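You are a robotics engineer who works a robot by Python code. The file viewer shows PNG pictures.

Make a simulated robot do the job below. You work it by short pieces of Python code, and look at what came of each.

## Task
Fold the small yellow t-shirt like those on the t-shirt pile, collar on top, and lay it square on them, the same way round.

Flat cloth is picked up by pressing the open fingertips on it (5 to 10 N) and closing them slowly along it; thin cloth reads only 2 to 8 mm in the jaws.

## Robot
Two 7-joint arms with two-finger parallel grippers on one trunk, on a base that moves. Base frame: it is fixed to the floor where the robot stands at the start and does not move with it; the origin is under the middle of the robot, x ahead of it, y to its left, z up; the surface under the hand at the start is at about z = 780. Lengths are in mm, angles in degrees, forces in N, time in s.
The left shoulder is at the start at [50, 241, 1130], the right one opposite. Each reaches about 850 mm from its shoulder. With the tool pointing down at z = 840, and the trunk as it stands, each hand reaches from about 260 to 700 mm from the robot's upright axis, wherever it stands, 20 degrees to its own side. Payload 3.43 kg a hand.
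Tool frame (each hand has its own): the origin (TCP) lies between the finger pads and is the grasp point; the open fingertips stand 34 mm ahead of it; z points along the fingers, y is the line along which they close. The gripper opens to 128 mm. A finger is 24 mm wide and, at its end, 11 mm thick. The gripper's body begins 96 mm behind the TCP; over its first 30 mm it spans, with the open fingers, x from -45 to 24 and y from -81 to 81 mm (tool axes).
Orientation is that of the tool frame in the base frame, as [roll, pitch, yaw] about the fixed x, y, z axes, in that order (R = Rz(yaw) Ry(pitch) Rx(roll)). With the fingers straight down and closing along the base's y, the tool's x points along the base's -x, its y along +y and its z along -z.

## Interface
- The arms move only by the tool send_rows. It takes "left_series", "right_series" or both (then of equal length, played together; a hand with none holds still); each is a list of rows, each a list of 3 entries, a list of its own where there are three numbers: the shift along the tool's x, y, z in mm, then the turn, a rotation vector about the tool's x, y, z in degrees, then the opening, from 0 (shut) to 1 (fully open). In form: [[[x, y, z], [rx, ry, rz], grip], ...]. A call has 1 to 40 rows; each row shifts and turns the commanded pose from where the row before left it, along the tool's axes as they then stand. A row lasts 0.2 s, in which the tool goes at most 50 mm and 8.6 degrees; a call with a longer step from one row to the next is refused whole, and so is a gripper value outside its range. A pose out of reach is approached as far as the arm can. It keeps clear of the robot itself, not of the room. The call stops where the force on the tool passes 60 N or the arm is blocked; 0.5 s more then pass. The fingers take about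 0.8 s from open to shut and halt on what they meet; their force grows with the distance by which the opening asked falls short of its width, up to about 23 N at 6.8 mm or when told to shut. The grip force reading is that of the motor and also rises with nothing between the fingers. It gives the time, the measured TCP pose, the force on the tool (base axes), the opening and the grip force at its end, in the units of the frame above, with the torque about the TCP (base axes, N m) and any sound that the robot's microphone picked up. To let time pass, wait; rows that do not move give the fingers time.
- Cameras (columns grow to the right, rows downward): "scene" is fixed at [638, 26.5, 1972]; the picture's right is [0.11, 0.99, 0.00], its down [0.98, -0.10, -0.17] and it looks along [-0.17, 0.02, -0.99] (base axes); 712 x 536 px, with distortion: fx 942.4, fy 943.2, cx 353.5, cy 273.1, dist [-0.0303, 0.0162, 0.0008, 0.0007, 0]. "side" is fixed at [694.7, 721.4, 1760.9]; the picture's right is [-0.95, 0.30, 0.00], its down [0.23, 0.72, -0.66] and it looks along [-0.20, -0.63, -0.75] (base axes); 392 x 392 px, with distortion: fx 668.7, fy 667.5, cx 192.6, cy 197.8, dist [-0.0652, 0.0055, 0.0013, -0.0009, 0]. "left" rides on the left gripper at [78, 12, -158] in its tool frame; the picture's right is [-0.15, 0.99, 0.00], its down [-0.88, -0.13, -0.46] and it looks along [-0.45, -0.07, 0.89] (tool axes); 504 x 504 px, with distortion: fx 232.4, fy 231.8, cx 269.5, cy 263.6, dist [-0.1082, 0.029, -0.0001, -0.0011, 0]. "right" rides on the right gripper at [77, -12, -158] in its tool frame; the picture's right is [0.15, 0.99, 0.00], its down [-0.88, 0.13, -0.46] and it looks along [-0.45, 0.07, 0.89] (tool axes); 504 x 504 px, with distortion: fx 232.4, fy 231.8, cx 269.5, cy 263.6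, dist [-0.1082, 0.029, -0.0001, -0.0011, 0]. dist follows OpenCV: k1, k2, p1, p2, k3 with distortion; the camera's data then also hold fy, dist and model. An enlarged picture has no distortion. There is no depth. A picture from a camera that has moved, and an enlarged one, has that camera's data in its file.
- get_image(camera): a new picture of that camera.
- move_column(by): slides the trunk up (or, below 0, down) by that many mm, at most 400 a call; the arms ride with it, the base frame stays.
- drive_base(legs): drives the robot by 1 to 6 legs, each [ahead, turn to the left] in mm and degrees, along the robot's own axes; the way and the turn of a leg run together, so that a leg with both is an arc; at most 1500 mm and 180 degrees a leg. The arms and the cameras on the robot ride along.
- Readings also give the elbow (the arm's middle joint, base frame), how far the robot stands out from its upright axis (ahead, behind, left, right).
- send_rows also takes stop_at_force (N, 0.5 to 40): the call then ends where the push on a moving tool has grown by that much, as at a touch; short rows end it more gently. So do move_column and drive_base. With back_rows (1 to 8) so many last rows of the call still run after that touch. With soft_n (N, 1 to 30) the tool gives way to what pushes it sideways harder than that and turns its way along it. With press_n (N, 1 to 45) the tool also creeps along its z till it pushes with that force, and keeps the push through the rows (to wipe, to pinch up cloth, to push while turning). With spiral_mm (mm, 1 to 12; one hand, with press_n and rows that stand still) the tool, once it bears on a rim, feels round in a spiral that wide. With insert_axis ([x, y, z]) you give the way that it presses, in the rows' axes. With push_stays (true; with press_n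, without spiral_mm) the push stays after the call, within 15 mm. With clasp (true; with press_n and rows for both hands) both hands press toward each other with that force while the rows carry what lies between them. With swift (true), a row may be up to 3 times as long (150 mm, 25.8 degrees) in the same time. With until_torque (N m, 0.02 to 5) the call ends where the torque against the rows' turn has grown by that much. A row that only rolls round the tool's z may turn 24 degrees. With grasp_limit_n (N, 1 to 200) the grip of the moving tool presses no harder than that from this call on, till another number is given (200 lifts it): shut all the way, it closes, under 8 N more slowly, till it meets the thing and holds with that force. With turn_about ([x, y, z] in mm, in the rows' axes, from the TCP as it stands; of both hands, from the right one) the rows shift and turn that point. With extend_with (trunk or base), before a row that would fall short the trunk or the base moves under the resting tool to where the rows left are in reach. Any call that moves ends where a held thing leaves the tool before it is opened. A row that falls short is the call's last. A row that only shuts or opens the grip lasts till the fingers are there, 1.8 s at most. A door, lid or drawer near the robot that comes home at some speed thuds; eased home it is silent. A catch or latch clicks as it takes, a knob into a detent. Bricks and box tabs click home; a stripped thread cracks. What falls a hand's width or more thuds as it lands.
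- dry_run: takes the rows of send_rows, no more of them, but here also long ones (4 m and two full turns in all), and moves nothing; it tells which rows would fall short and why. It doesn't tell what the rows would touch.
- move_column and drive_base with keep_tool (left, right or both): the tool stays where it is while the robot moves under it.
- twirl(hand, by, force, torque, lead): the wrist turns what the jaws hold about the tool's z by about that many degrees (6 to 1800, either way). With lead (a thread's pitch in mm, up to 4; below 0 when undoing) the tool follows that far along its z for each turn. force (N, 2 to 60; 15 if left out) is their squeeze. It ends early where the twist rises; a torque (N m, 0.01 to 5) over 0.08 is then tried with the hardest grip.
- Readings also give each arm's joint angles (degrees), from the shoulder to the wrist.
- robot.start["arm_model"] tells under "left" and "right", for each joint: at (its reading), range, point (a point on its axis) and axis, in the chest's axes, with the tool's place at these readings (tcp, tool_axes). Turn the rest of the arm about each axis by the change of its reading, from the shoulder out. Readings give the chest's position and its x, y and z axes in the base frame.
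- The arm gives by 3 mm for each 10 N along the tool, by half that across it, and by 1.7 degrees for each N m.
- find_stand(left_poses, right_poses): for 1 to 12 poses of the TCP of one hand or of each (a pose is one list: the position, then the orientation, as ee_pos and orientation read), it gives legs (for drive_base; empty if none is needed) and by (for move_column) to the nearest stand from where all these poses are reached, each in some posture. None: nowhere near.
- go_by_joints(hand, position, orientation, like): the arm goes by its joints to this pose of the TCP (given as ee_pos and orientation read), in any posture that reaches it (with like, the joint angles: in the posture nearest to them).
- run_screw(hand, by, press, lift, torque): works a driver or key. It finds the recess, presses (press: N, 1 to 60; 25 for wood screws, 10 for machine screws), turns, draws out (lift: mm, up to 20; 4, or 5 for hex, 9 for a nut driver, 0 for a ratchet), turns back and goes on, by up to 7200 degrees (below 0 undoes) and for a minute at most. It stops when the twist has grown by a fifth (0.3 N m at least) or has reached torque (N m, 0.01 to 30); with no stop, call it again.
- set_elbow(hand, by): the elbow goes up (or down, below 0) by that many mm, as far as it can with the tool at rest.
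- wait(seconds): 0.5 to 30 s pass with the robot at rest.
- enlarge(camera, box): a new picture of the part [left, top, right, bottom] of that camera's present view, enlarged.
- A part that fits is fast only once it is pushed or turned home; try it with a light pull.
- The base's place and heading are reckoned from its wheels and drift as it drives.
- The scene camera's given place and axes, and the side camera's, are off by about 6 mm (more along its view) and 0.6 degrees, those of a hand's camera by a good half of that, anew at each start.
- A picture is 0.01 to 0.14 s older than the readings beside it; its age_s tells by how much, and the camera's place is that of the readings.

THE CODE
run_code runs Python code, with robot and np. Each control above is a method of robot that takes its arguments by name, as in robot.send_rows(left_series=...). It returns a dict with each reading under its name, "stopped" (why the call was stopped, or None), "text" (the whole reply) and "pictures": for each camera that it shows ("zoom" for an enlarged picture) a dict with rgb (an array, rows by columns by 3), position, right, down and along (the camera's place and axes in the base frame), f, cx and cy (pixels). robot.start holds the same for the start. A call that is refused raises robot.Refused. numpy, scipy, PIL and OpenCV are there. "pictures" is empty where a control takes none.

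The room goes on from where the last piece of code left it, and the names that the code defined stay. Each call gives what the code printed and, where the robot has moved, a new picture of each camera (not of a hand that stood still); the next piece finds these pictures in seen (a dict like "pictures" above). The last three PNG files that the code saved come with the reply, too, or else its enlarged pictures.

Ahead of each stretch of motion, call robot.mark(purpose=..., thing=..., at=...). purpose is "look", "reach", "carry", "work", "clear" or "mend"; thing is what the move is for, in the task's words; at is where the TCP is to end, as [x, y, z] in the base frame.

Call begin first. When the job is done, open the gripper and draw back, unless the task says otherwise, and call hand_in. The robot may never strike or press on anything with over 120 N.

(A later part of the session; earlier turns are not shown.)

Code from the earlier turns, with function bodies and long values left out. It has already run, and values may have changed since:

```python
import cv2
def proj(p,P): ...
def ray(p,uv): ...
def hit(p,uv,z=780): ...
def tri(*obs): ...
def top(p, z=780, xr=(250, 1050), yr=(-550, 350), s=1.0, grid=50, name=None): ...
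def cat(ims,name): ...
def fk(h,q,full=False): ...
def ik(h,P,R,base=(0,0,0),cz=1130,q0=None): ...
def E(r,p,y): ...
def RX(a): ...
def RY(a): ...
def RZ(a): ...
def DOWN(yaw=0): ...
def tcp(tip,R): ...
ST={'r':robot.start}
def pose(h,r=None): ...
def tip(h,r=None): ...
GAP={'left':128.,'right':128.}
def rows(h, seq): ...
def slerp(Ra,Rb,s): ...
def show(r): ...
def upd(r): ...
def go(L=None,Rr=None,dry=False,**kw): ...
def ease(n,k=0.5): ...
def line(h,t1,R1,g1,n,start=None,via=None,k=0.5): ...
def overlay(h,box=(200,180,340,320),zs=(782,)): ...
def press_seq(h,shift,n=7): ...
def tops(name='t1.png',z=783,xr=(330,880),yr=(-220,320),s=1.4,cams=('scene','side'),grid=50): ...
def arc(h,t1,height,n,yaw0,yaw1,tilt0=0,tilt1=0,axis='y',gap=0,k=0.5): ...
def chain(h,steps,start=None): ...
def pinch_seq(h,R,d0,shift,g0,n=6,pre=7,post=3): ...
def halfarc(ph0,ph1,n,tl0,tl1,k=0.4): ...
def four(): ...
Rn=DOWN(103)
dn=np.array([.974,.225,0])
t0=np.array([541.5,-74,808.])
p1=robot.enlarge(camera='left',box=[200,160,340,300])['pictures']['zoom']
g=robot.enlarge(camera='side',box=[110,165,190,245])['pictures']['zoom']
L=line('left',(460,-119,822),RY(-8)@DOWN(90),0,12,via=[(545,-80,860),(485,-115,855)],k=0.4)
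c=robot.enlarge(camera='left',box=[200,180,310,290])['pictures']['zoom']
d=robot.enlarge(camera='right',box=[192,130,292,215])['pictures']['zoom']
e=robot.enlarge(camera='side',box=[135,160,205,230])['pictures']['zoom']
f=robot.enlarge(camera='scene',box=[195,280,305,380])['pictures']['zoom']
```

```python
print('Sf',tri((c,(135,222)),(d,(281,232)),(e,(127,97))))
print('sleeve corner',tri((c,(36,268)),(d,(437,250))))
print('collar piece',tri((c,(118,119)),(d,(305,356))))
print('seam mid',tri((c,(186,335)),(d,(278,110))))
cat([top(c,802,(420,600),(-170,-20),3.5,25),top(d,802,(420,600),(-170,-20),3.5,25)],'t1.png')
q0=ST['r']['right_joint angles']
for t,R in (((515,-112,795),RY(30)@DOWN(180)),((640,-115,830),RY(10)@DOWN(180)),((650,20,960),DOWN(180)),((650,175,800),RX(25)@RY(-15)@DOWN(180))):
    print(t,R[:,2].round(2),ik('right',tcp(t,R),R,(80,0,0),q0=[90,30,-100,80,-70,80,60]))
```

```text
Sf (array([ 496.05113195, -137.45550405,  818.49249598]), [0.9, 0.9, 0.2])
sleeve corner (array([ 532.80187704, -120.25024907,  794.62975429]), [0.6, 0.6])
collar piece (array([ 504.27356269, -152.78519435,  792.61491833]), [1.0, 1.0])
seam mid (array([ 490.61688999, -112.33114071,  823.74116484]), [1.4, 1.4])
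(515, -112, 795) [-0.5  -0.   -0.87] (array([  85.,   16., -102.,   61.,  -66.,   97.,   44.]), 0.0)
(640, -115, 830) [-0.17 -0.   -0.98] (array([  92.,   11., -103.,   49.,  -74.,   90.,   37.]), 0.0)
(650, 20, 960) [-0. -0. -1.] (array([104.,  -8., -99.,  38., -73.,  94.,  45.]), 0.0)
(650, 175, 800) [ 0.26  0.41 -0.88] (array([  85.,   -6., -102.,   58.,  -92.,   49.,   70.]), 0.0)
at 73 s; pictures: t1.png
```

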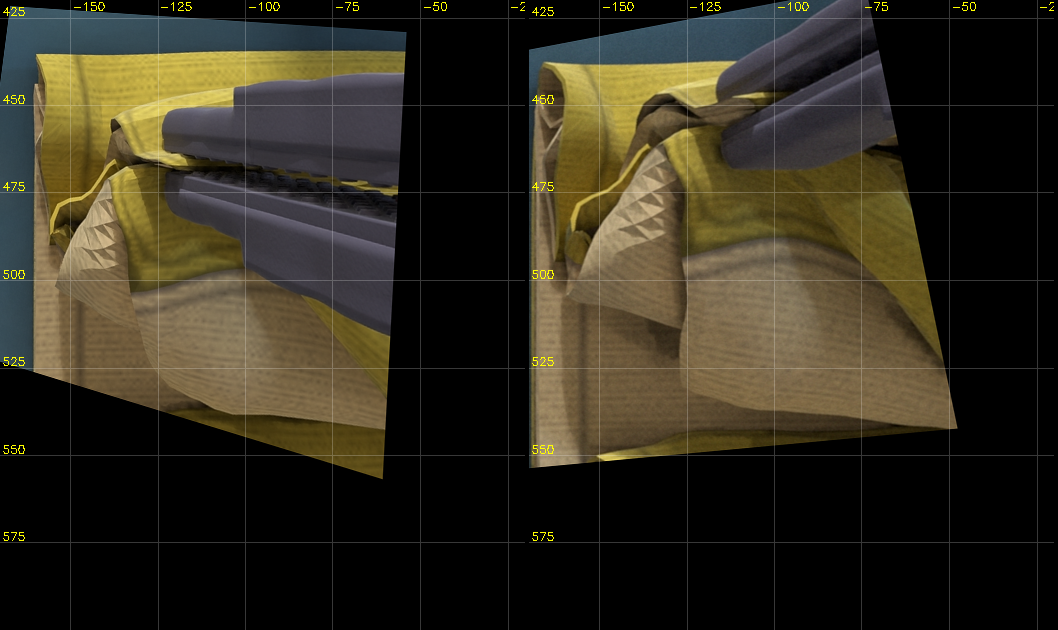

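```python
robot.mark(purpose='mend',thing='far shoulder of the yellow t-shirt',at=[531,-121,825])
RRs=RY(30)@DOWN(180)
Rr=line('right',(529,-121,822),RRs,36,14,via=[(570,-200,865),(555,-125,860)])
go(None,Rr,dry=True)
r=go(None,Rr)
c=robot.enlarge(camera='left',box=[170,160,310,300])['pictures']['zoom'];p2,i2=overlay('right',zs=());e=robot.enlarge(camera='side',box=[115,150,205,240])['pictures']['zoom']
for s in (-1,1):
    q=[np.array([514,-121,796])+RRs@np.array([x,s*(18+y),0]) for x,y in ((-12,0),(12,0),(12,11),(-12,11))]
    cv2.polylines(i2,[proj(p2,q).round().astype(np.int32)],True,(0,255,0),1)
ci=c['rgb'].copy()
for s in (-1,1):
    q=[np.array([514,-121,796])+RRs@np.array([x,s*(18+y),0]) for x,y in ((-12,0),(12,0),(12,11),(-12,11))]
    cv2.polylines(ci,[proj(c,q).round().astype(np.int32)],True,(0,255,0),1)
cat([ci,i2,e['rgb']],'t1.png')
```

```text
max step [(np.float64(15.3), np.float64(7.8), 14)]
every row is in reach
stopped: None clock 76.3 base [79.5, -0.2, 0.1] chest [79.4, 0.1, 1130.1]
left tip [ 460.5 -119.5  822.5] [-172.1, -0.2, -90.0] F [-0.1, 1.5, 2.5] gap 4.0 gf 23.2 q [112.1, -14.8, -117.6, 88.0, -73.0, 60.1, 4.8]
right tip [ 528.9 -121.1  822. ] [179.8, 30.1, -0.3] F [0.2, 0.5, -1.2] gap 35.9 gf 0.0 q [95.5, 12.7, -118.4, 58.0, -51.1, 93.9, 38.1]
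["right joints allow a turn about the tool's z of: [140.0, -210.0]"]
at 76 s; pictures: scene, right, side, t1.png
```

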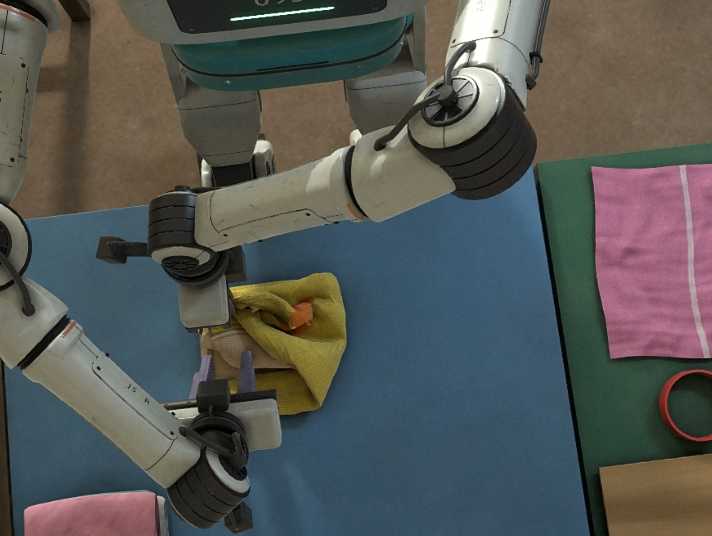

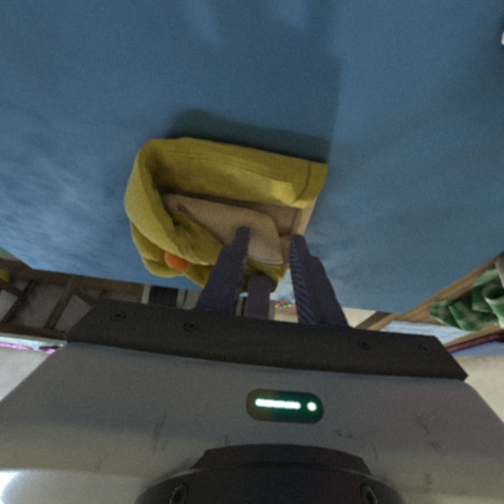

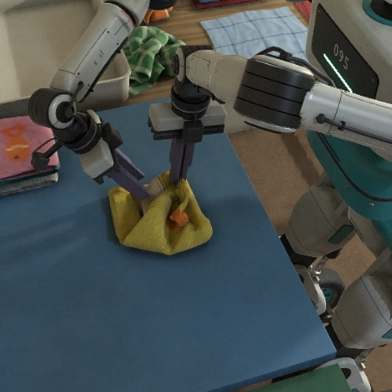

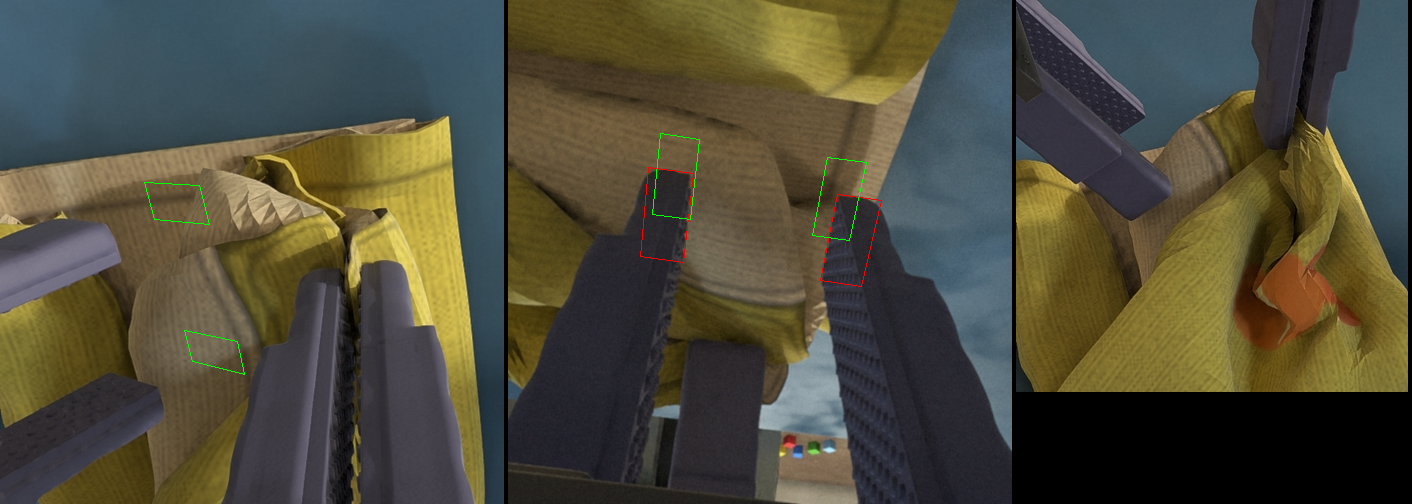

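```python
t0=np.array([515,-118,796.])
Rr=line('right',t0,RRs,36,4,k=0.3)
for i in range(1,8): Rr.append((t0,RRs,36*(1-i/7)))
Rr+=[Rr[-1]]*3
r=go(None,Rr)
c=robot.enlarge(camera='left',box=[170,160,310,300])['pictures']['zoom'];d=robot.enlarge(camera='right',box=[200,170,340,310])['pictures']['zoom'];e=robot.enlarge(camera='side',box=[115,150,205,240])['pictures']['zoom']
cat([c['rgb'],d['rgb'],e['rgb']],'t1.png')
```

```text
stopped: None clock 83.0 base [79.5, -0.2, 0.1] chest [79.5, 0.2, 1130.1]
left tip [ 460.5 -119.4  822.4] [-172.1, -0.2, -90.0] F [-0.1, 1.4, 2.6] gap 4.0 gf 23.0 q [112.1, -14.8, -117.6, 88.0, -73.0, 60.1, 4.8]
right tip [ 515.1 -117.4  795.9] [180.0, 29.9, 0.0] F [1.4, 0.0, -1.2] gap 2.7 gf 23.5 q [93.7, 13.7, -119.0, 62.0, -52.4, 89.9, 39.8]
["right joints allow a turn about the tool's z of: [140.0, -210.0]"]
at 83 s; pictures: scene, right, side, t1.png
```

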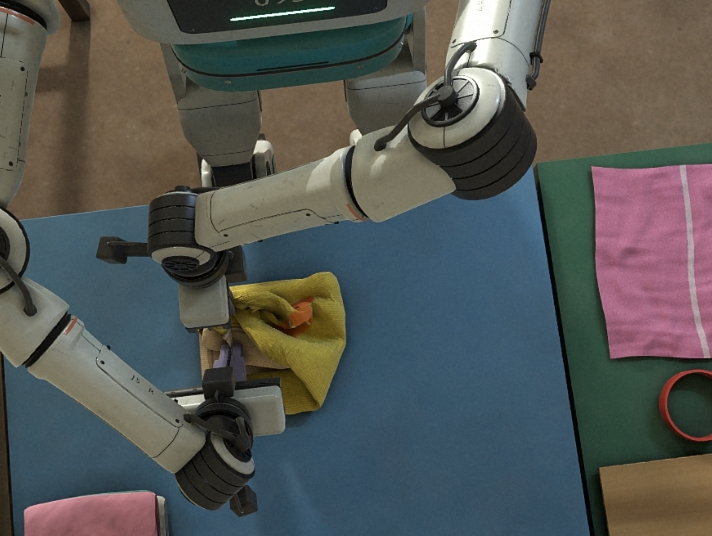

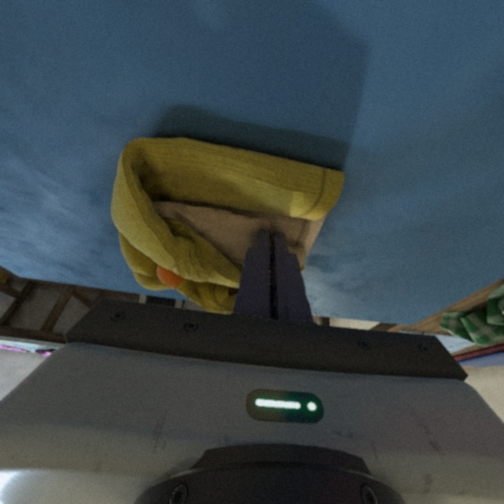

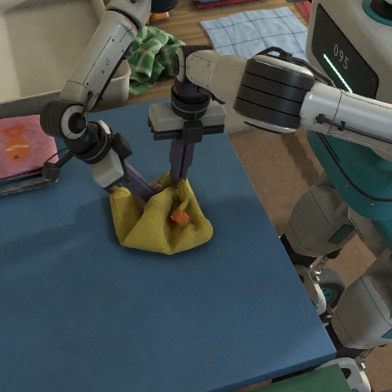

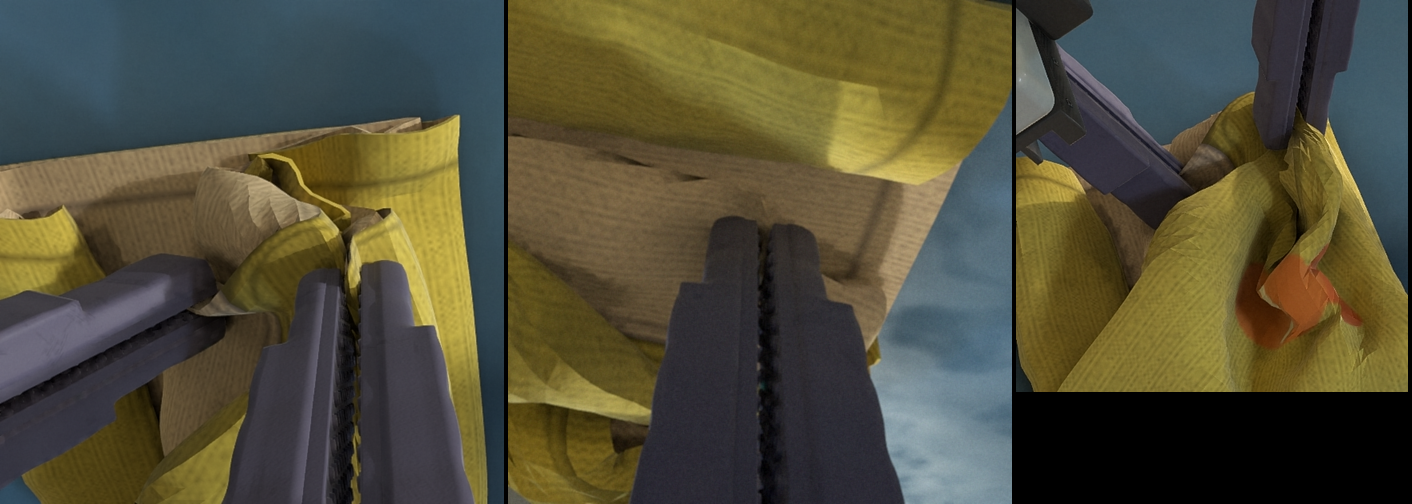

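```python
robot.mark(purpose='mend',thing='pull the far shoulder of the yellow t-shirt out of the pleat',at=[600,-115,857])
RL=pose('left')[1];tl=tip('left')
L=chain('left',[(tl+[0,0,-7],RL,0,2),(tl+[0,0,-8],RL,11,2),(tl+[0,0,-8],RL,11,10)])
Rr=[(tip('right'),RRs,0)]*5+line('right',(590,-115,825),RY(20)@DOWN(180),0,9,via=[(530,-117,820)],k=0.4)
r=go(L,Rr)
a,b=four()
c=robot.enlarge(camera='left',box=[110,130,340,330])['pictures']['zoom'];d=robot.enlarge(camera='right',box=[110,150,370,330])['pictures']['zoom'];cat([c['rgb'],d['rgb']],'t2.png')
```

```text
stopped: None clock 86.7 base [79.5, -0.2, 0.1] chest [79.5, 0.2, 1129.9]
left tip [ 460.  -119.1  814.3] [-171.8, 0.1, -90.0] F [-1.4, 2.1, 2.3] gap 10.8 gf 0.0 q [110.3, -14.9, -117.3, 87.9, -75.4, 60.9, 6.0]
right tip [ 589.6 -115.1  824.2] [179.9, 19.9, 0.1] F [0.2, 1.2, -1.0] gap 2.5 gf 23.4 q [96.1, 9.3, -117.5, 50.6, -56.2, 90.3, 34.9]
["left joints allow a turn about the tool's z of: [180.0, -40.0]", "right joints allow a turn about the tool's z of: [140.0, -210.0]"]
at 88 s; pictures: scene, right, left, side, t1.png, t2.png
```

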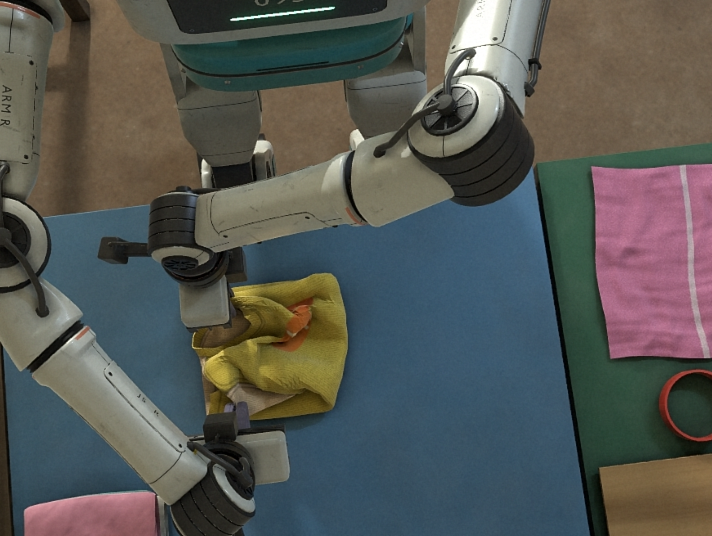

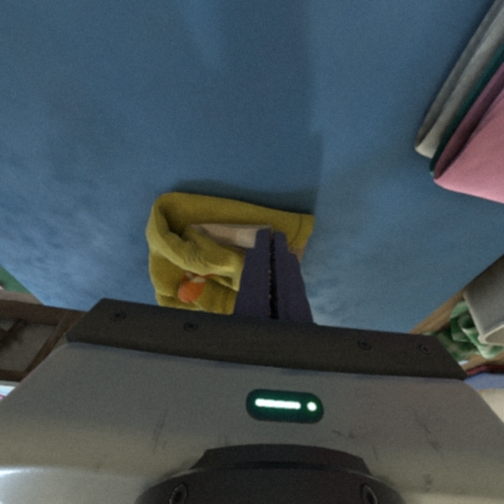

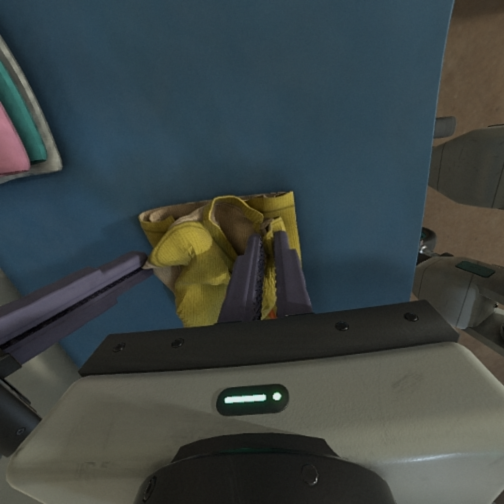

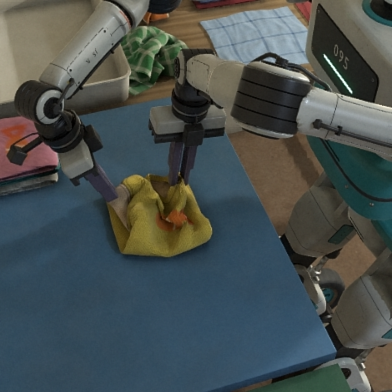

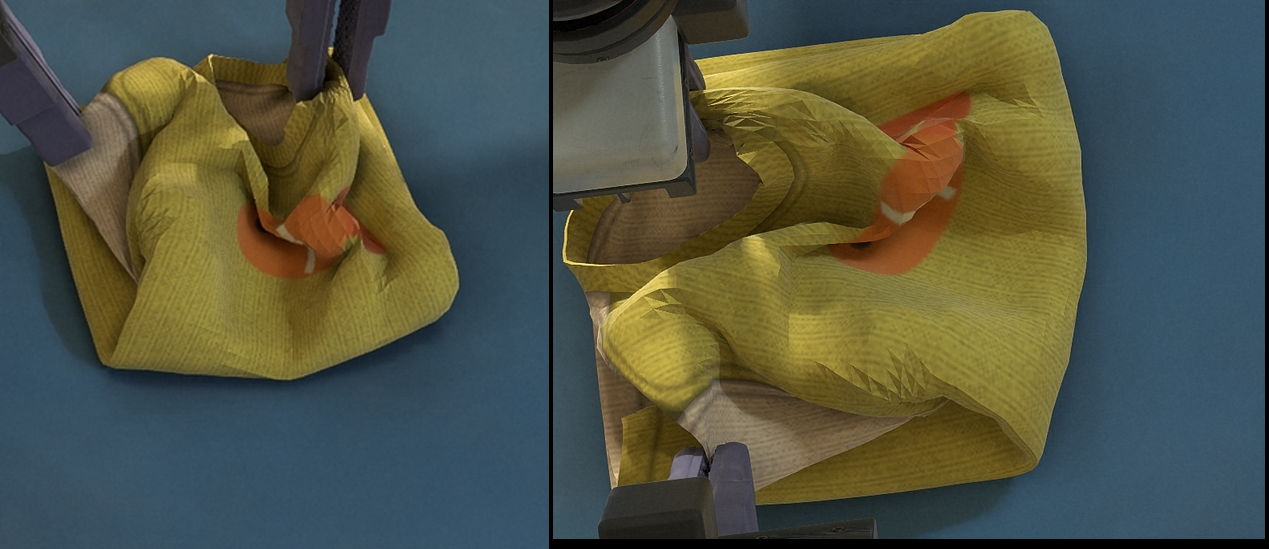

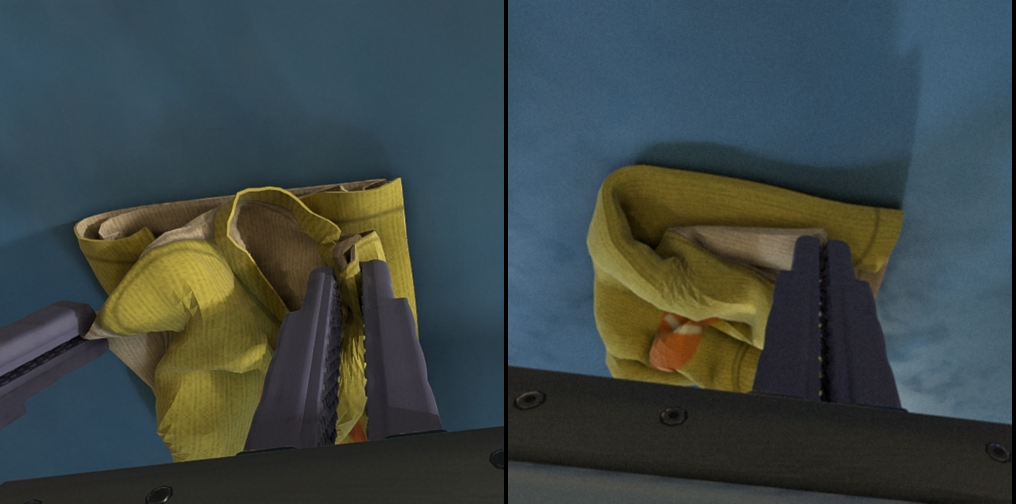

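```python
RL=pose('left')[1];tl=tip('left')
L=chain('left',[(tl,RL,0,1),(tl,RL,0,3),((450,-119,830),RL,0,8)])
Rr=[(tip('right'),pose('right')[1],0)]*4+line('right',(636,-115,830),RY(12)@DOWN(180),0,8,k=0.4)
r=go(L,Rr)
def four(bs=(70,150,240,300),bc=(180,260,410,460)):
    a=robot.enlarge(camera='side',box=list(bs))['pictures']['zoom'];b=robot.enlarge(camera='scene',box=list(bc))['pictures']['zoom']
    cat([cv2.resize(a['rgb'],None,fx=1.5,fy=1.5,interpolation=cv2.INTER_CUBIC),b['rgb']],'t1.png');return a,b
a,b=four()
c=robot.enlarge(camera='left',box=[80,130,340,330])['pictures']['zoom'];d=robot.enlarge(camera='right',box=[110,150,370,330])['pictures']['zoom'];cat([c['rgb'],d['rgb']],'t2.png')
```

```text
stopped: None clock 96.2 base [79.5, -0.2, 0.1] chest [79.6, 0.2, 1129.9]
left tip [ 450.3 -118.8  829.7] [-171.7, 0.1, -89.9] F [0.5, 1.3, 0.0] gap 4.2 gf 6.0 q [112.3, -14.2, -115.5, 90.1, -74.6, 62.0, 7.4]
right tip [ 636.2 -114.6  830. ] [-179.9, 12.0, 0.0] F [0.4, 0.6, -1.2] gap 2.5 gf 22.9 q [96.8, 7.6, -117.3, 45.9, -59.5, 86.2, 32.9]
["left joints allow a turn about the tool's z of: [180.0, -40.0]", "right joints allow a turn about the tool's z of: [140.0, -200.0]"]
at 96 s; pictures: scene, right, left, side, t1.png, t2.png
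```

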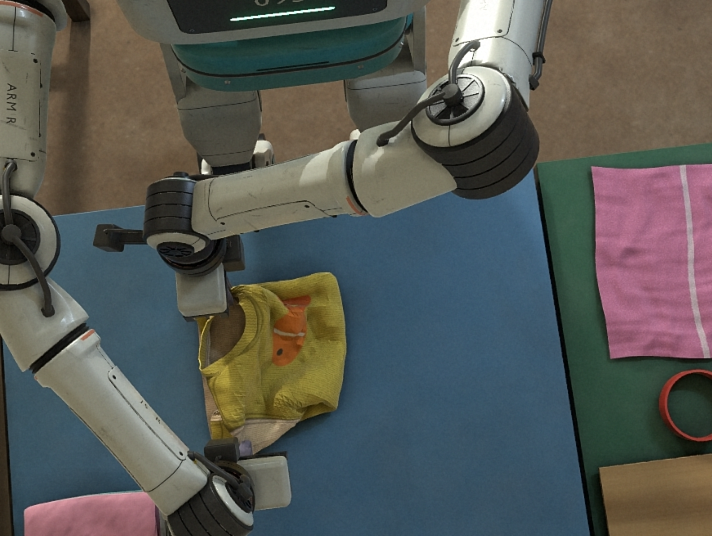

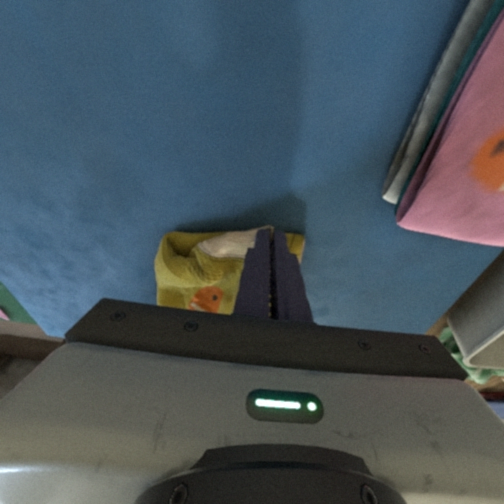

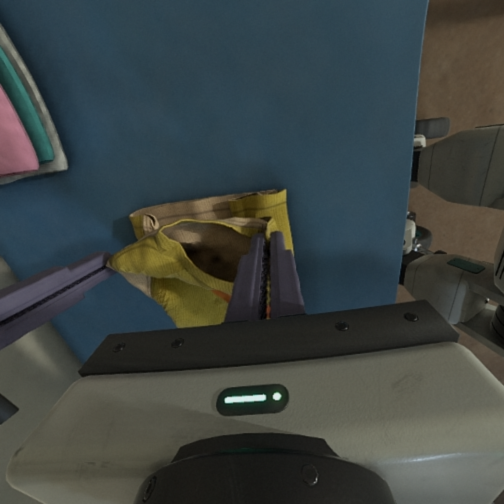

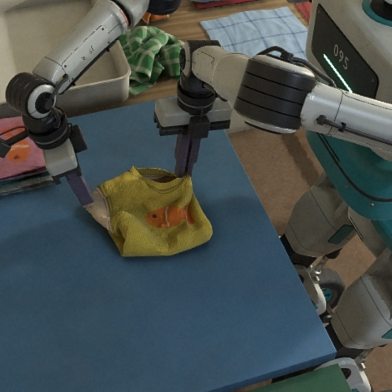

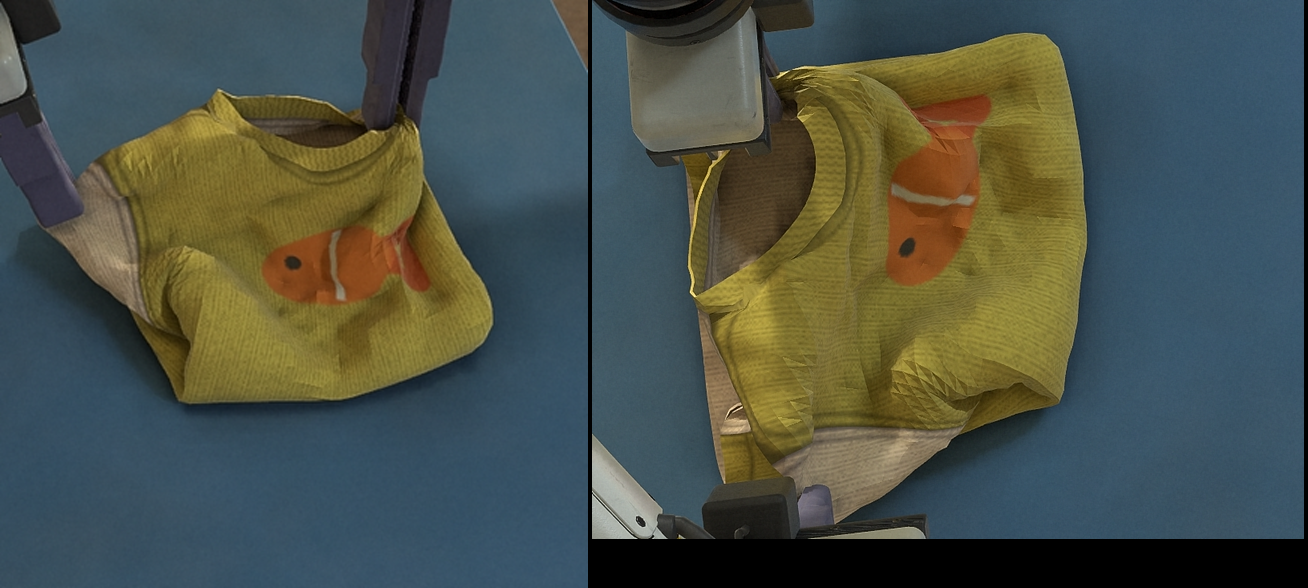

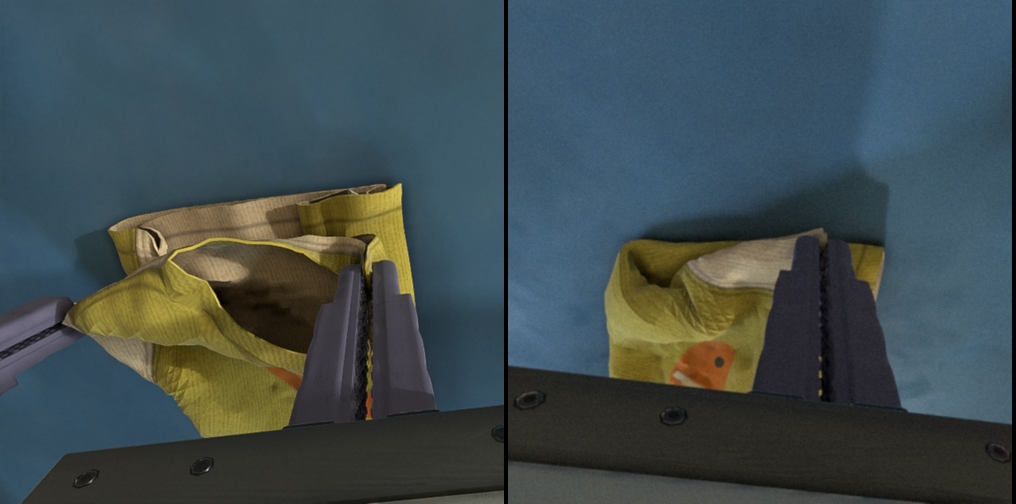

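```python
robot.mark(purpose='mend',thing='open the half fold of the yellow t-shirt again',at=[445,218,826])
RLa=RX(-22)@RY(-8)@DOWN(90);RRa=RX(6)@RY(-10)@DOWN(180)
L=line('left',(449,35,958),RLa,0,12,via=[(450,-112,905),(449,-45,958)],k=0.4);Rr=line('right',(635,32,952),RRa,0,12,via=[(636,-108,900),(635,-45,952)],k=0.4)
RLe=RX(-48)@RY(-8)@DOWN(90);RRe=RX(18)@RY(-18)@DOWN(180)
L2=line('left',(447,190,806),RLe,0,12,start=L[-1],via=[(449,115,958),(447,180,890)],k=0.4);R2=line('right',(633,176,803),RRe,0,12,start=Rr[-1],via=[(635,108,952),(633,168,885)],k=0.4)
go(L+L2,Rr+R2,dry=True)
r=go(L,Rr)
a,b=four((70,120,240,310))
c=robot.enlarge(camera='left',box=[70,130,340,340])['pictures']['zoom'];d=robot.enlarge(camera='right',box=[130,150,420,340])['pictures']['zoom'];cat([c['rgb'],d['rgb']],'t2.png')
```

```text
max step [(np.float64(25.1), np.float64(2.2), 24), (np.float64(22.7), np.float64(1.9), 24)]
every row is in reach
stopped: None clock 99.3 base [79.5, -0.2, 0.1] chest [79.5, -0.0, 1129.2]
left tip [448.9  34.8 957.7] [-172.3, -21.7, -90.1] F [-1.8, -1.2, 0.6] gap 4.2 gf 5.8 q [122.2, 39.1, -108.2, 126.0, -73.0, 56.0, -6.1]
right tip [635.4  31.5 952.6] [-173.7, -10.0, -1.1] F [1.4, 0.0, -0.8] gap 2.5 gf 22.4 q [115.2, 3.2, -113.4, 68.6, -63.9, 70.3, 59.5]
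["left joints allow a turn about the tool's z of: [170.0, -220.0]", "right joints allow a turn about the tool's z of: [130.0, -230.0]"]
at 101 s; pictures: scene, right, left, side, t1.png, t2.png
```

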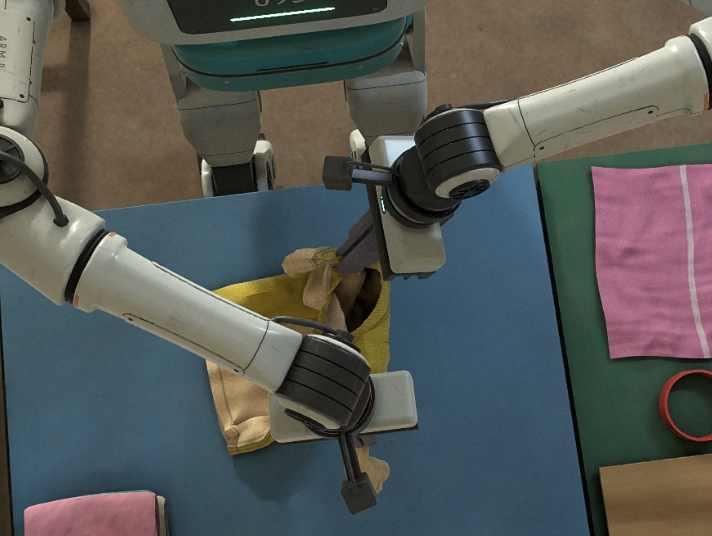

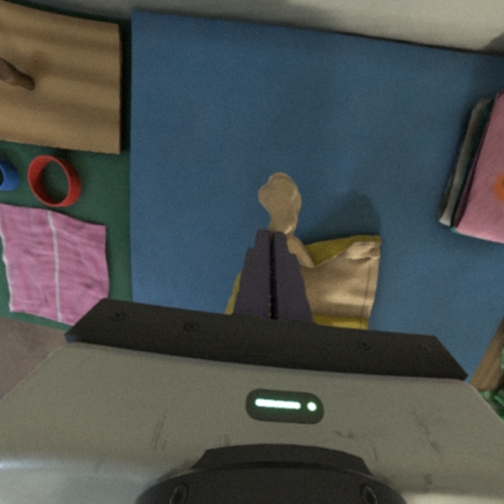

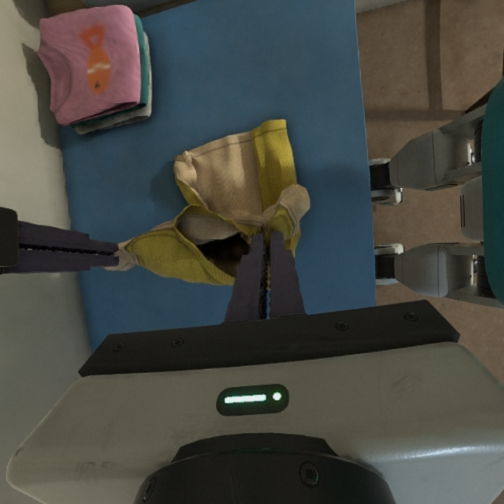

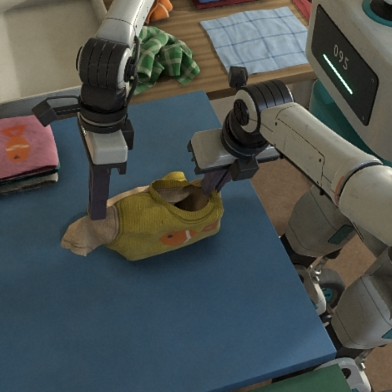

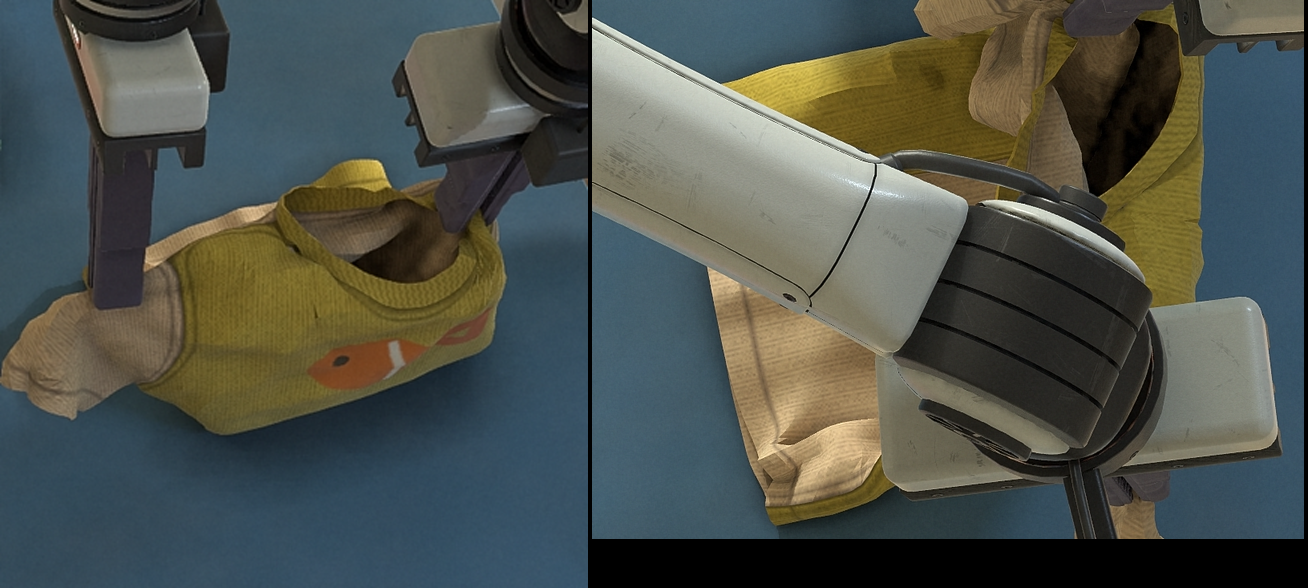

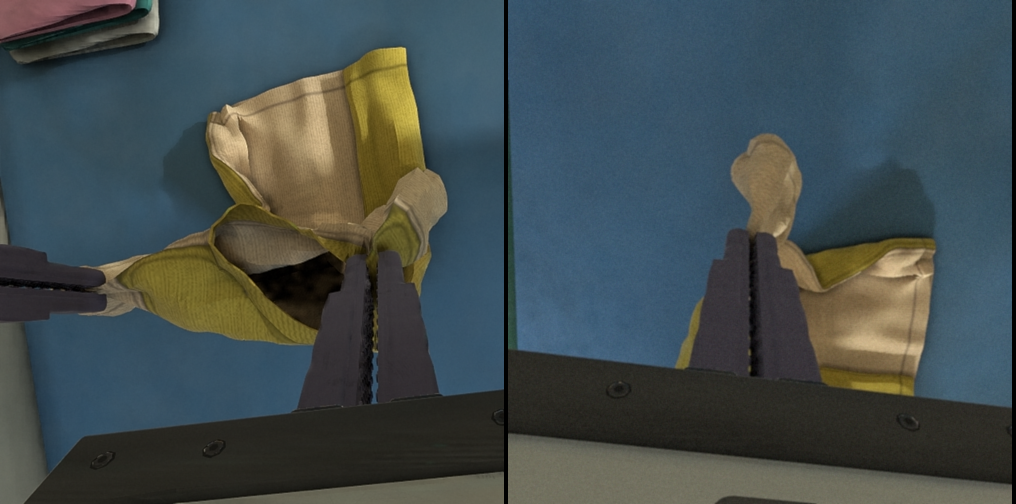

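```python
L=line('left',(447,194,808),RLe,0,13,via=[(449,115,958),(447,184,890)],k=0.4);Rr=line('right',(633,180,804),RRe,0,13,via=[(635,108,952),(633,172,885)],k=0.4)
r=go(L,Rr)
a,b=four((60,160,280,392),(190,240,540,500))
c=robot.enlarge(camera='left',box=[60,20,400,340])['pictures']['zoom'];d=robot.enlarge(camera='right',box=[160,90,480,340])['pictures']['zoom'];cat([c['rgb'],d['rgb']],'t2.png');tops('t3.png',xr=(380,760))
```

```text
stopped: None clock 103.7 base [79.5, -0.2, 0.1] chest [79.5, 0.2, 1130.8]
left tip [447.9 192.9 807.9] [-171.6, -47.9, -90.1] F [-1.1, 0.5, 1.4] gap 4.2 gf 5.1 q [91.0, 82.1, -120.4, 118.1, -50.8, 36.0, -84.2]
right tip [631.7 179.9 802.8] [-161.4, -17.1, -5.6] F [0.9, 0.4, 1.3] gap 2.7 gf 22.9 q [97.8, -14.2, -120.9, 60.5, -80.0, 44.0, 78.6]
["left joints allow a turn about the tool's z of: [90.0, -260.0]", "right joints allow a turn about the tool's z of: [90.0, -250.0]"]
at 104 s; pictures: scene, right, left, side, t1.png, t2.png, t3.png
```

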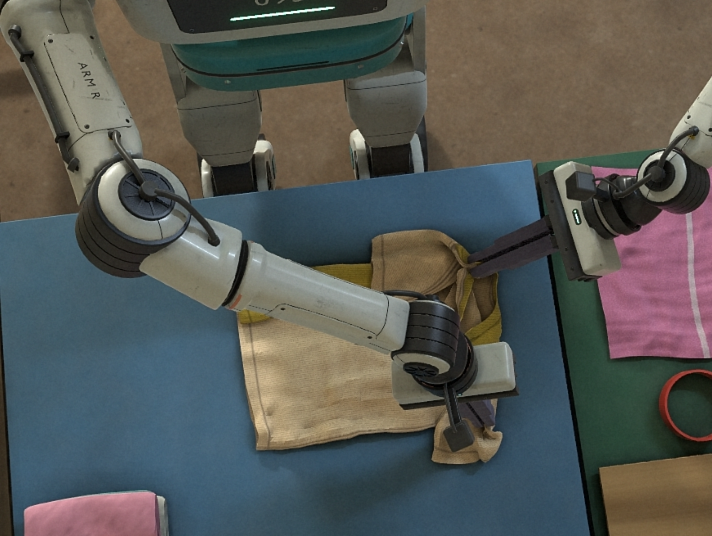

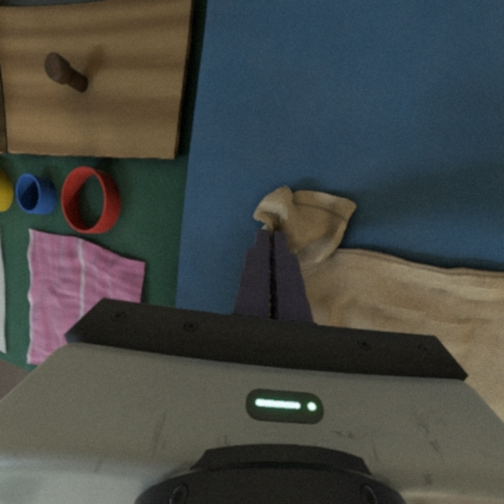

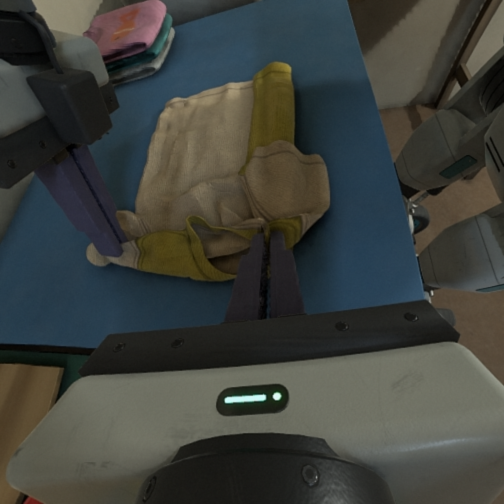

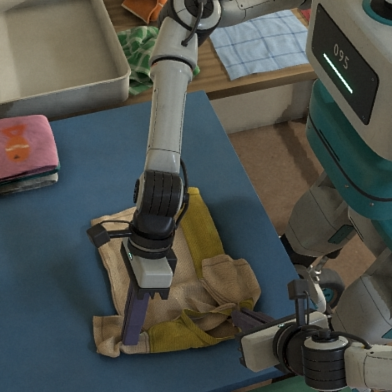

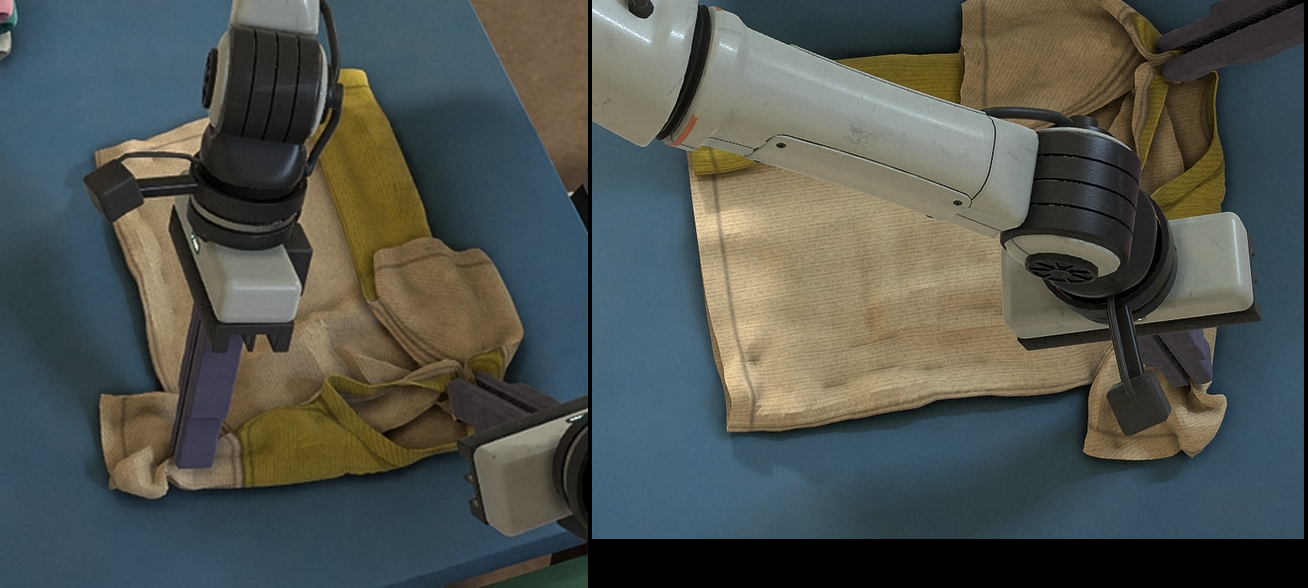

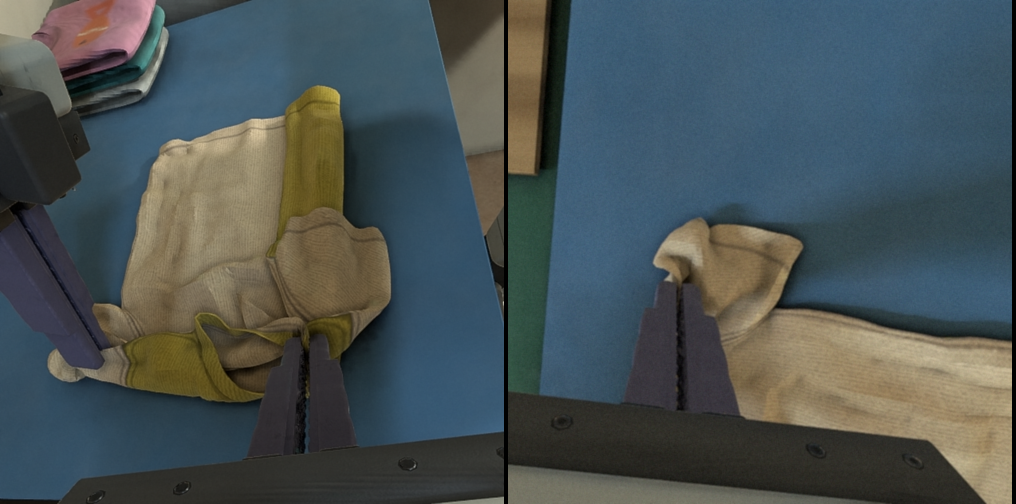

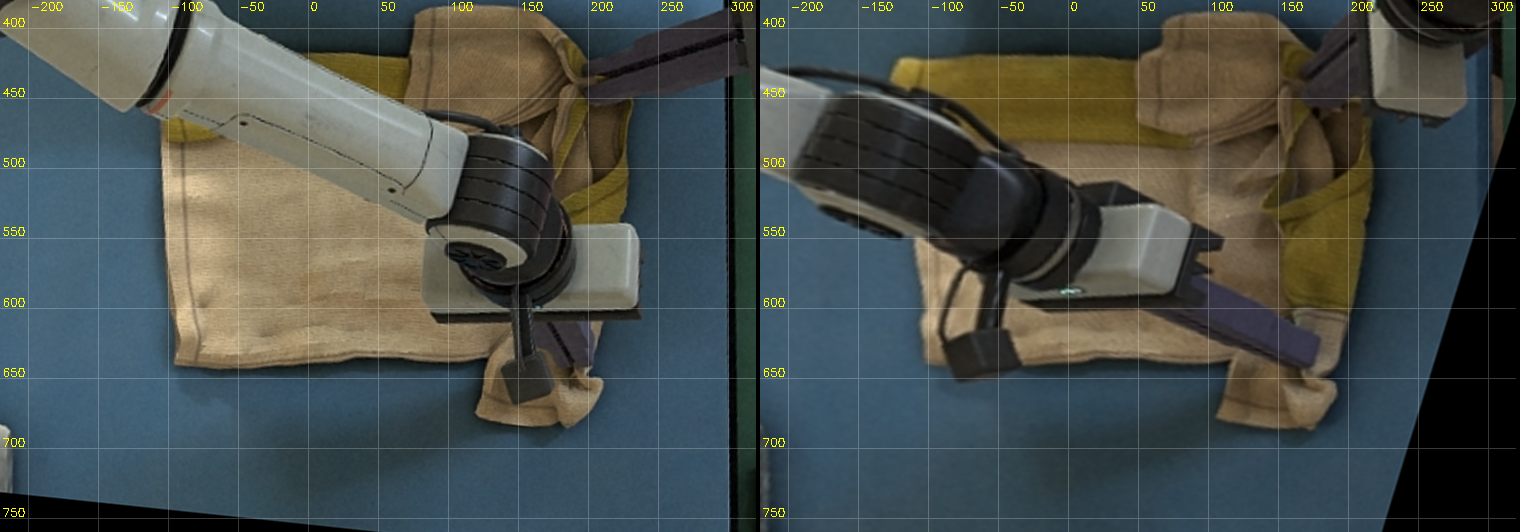

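```python
robot.mark(purpose='mend',thing='draw the yellow t-shirt flat again by its hem',at=[552,-148,816])
RR=pose('right')[1];tr=tip('right')
Rr=chain('right',[(tr+[0,0,2],RR,18,3),((552,-84,788),DOWN(-90),100,15,{'via':[(610,150,890),(560,-20,880),(552,-84,860)],'k':0.4})])
Rr=Rr[:3]+[(t,R,min(100,18+max(0,i-1)*9.5)) for i,(t,R,g) in enumerate(Rr[3:])]
go(None,Rr,dry=True)
r=go(None,Rr)
r=go(None,press_seq('right',(0,0,-3),4),press_n=6,push_stays=True)
a,b=four((60,160,280,392),(190,220,540,500));tops('t3.png',xr=(360,740))
```

```text
max step [(np.float64(31.9), np.float64(6.4), 18)]
every row is in reach
stopped: None clock 108.1 base [79.5, -0.2, 0.1] chest [79.6, 0.2, 1129.1]
left tip [447.9 193.  808.1] [-171.6, -47.9, -90.1] F [-1.0, 0.4, 1.5] gap 4.2 gf 5.6 q [91.3, 82.2, -120.3, 118.3, -51.1, 36.3, -83.7]
right tip [553.1 -84.2 787.9] [-179.7, -0.1, 90.0] F [0.6, 0.5, -0.4] gap 99.6 gf 0.0 q [100.2, 20.1, -117.0, 90.5, -79.4, 66.8, -24.1]
["right joints allow a turn about the tool's z of: [210.0, -150.0]"]
stopped: None clock 109.0 base [79.5, -0.2, 0.1] chest [78.8, 0.2, 1129.2]
left tip [447.5 193.  808.3] [-171.5, -47.9, -90.1] F [-1.0, 0.4, 1.2] gap 4.2 gf 5.6 q [91.3, 82.2, -120.3, 118.3, -51.0, 36.3, -83.8]
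right tip [553.3 -84.  782.1] [180.0, -0.2, 89.7] F [-1.2, -0.2, 7.5] gap 99.6 gf 0.1 q [99.5, 19.9, -117.3, 90.3, -80.2, 66.1, -23.6]
["right joints allow a turn about the tool's z of: [210.0, -150.0]"]
at 109 s; pictures: scene, right, side, t1.png, t3.png
```

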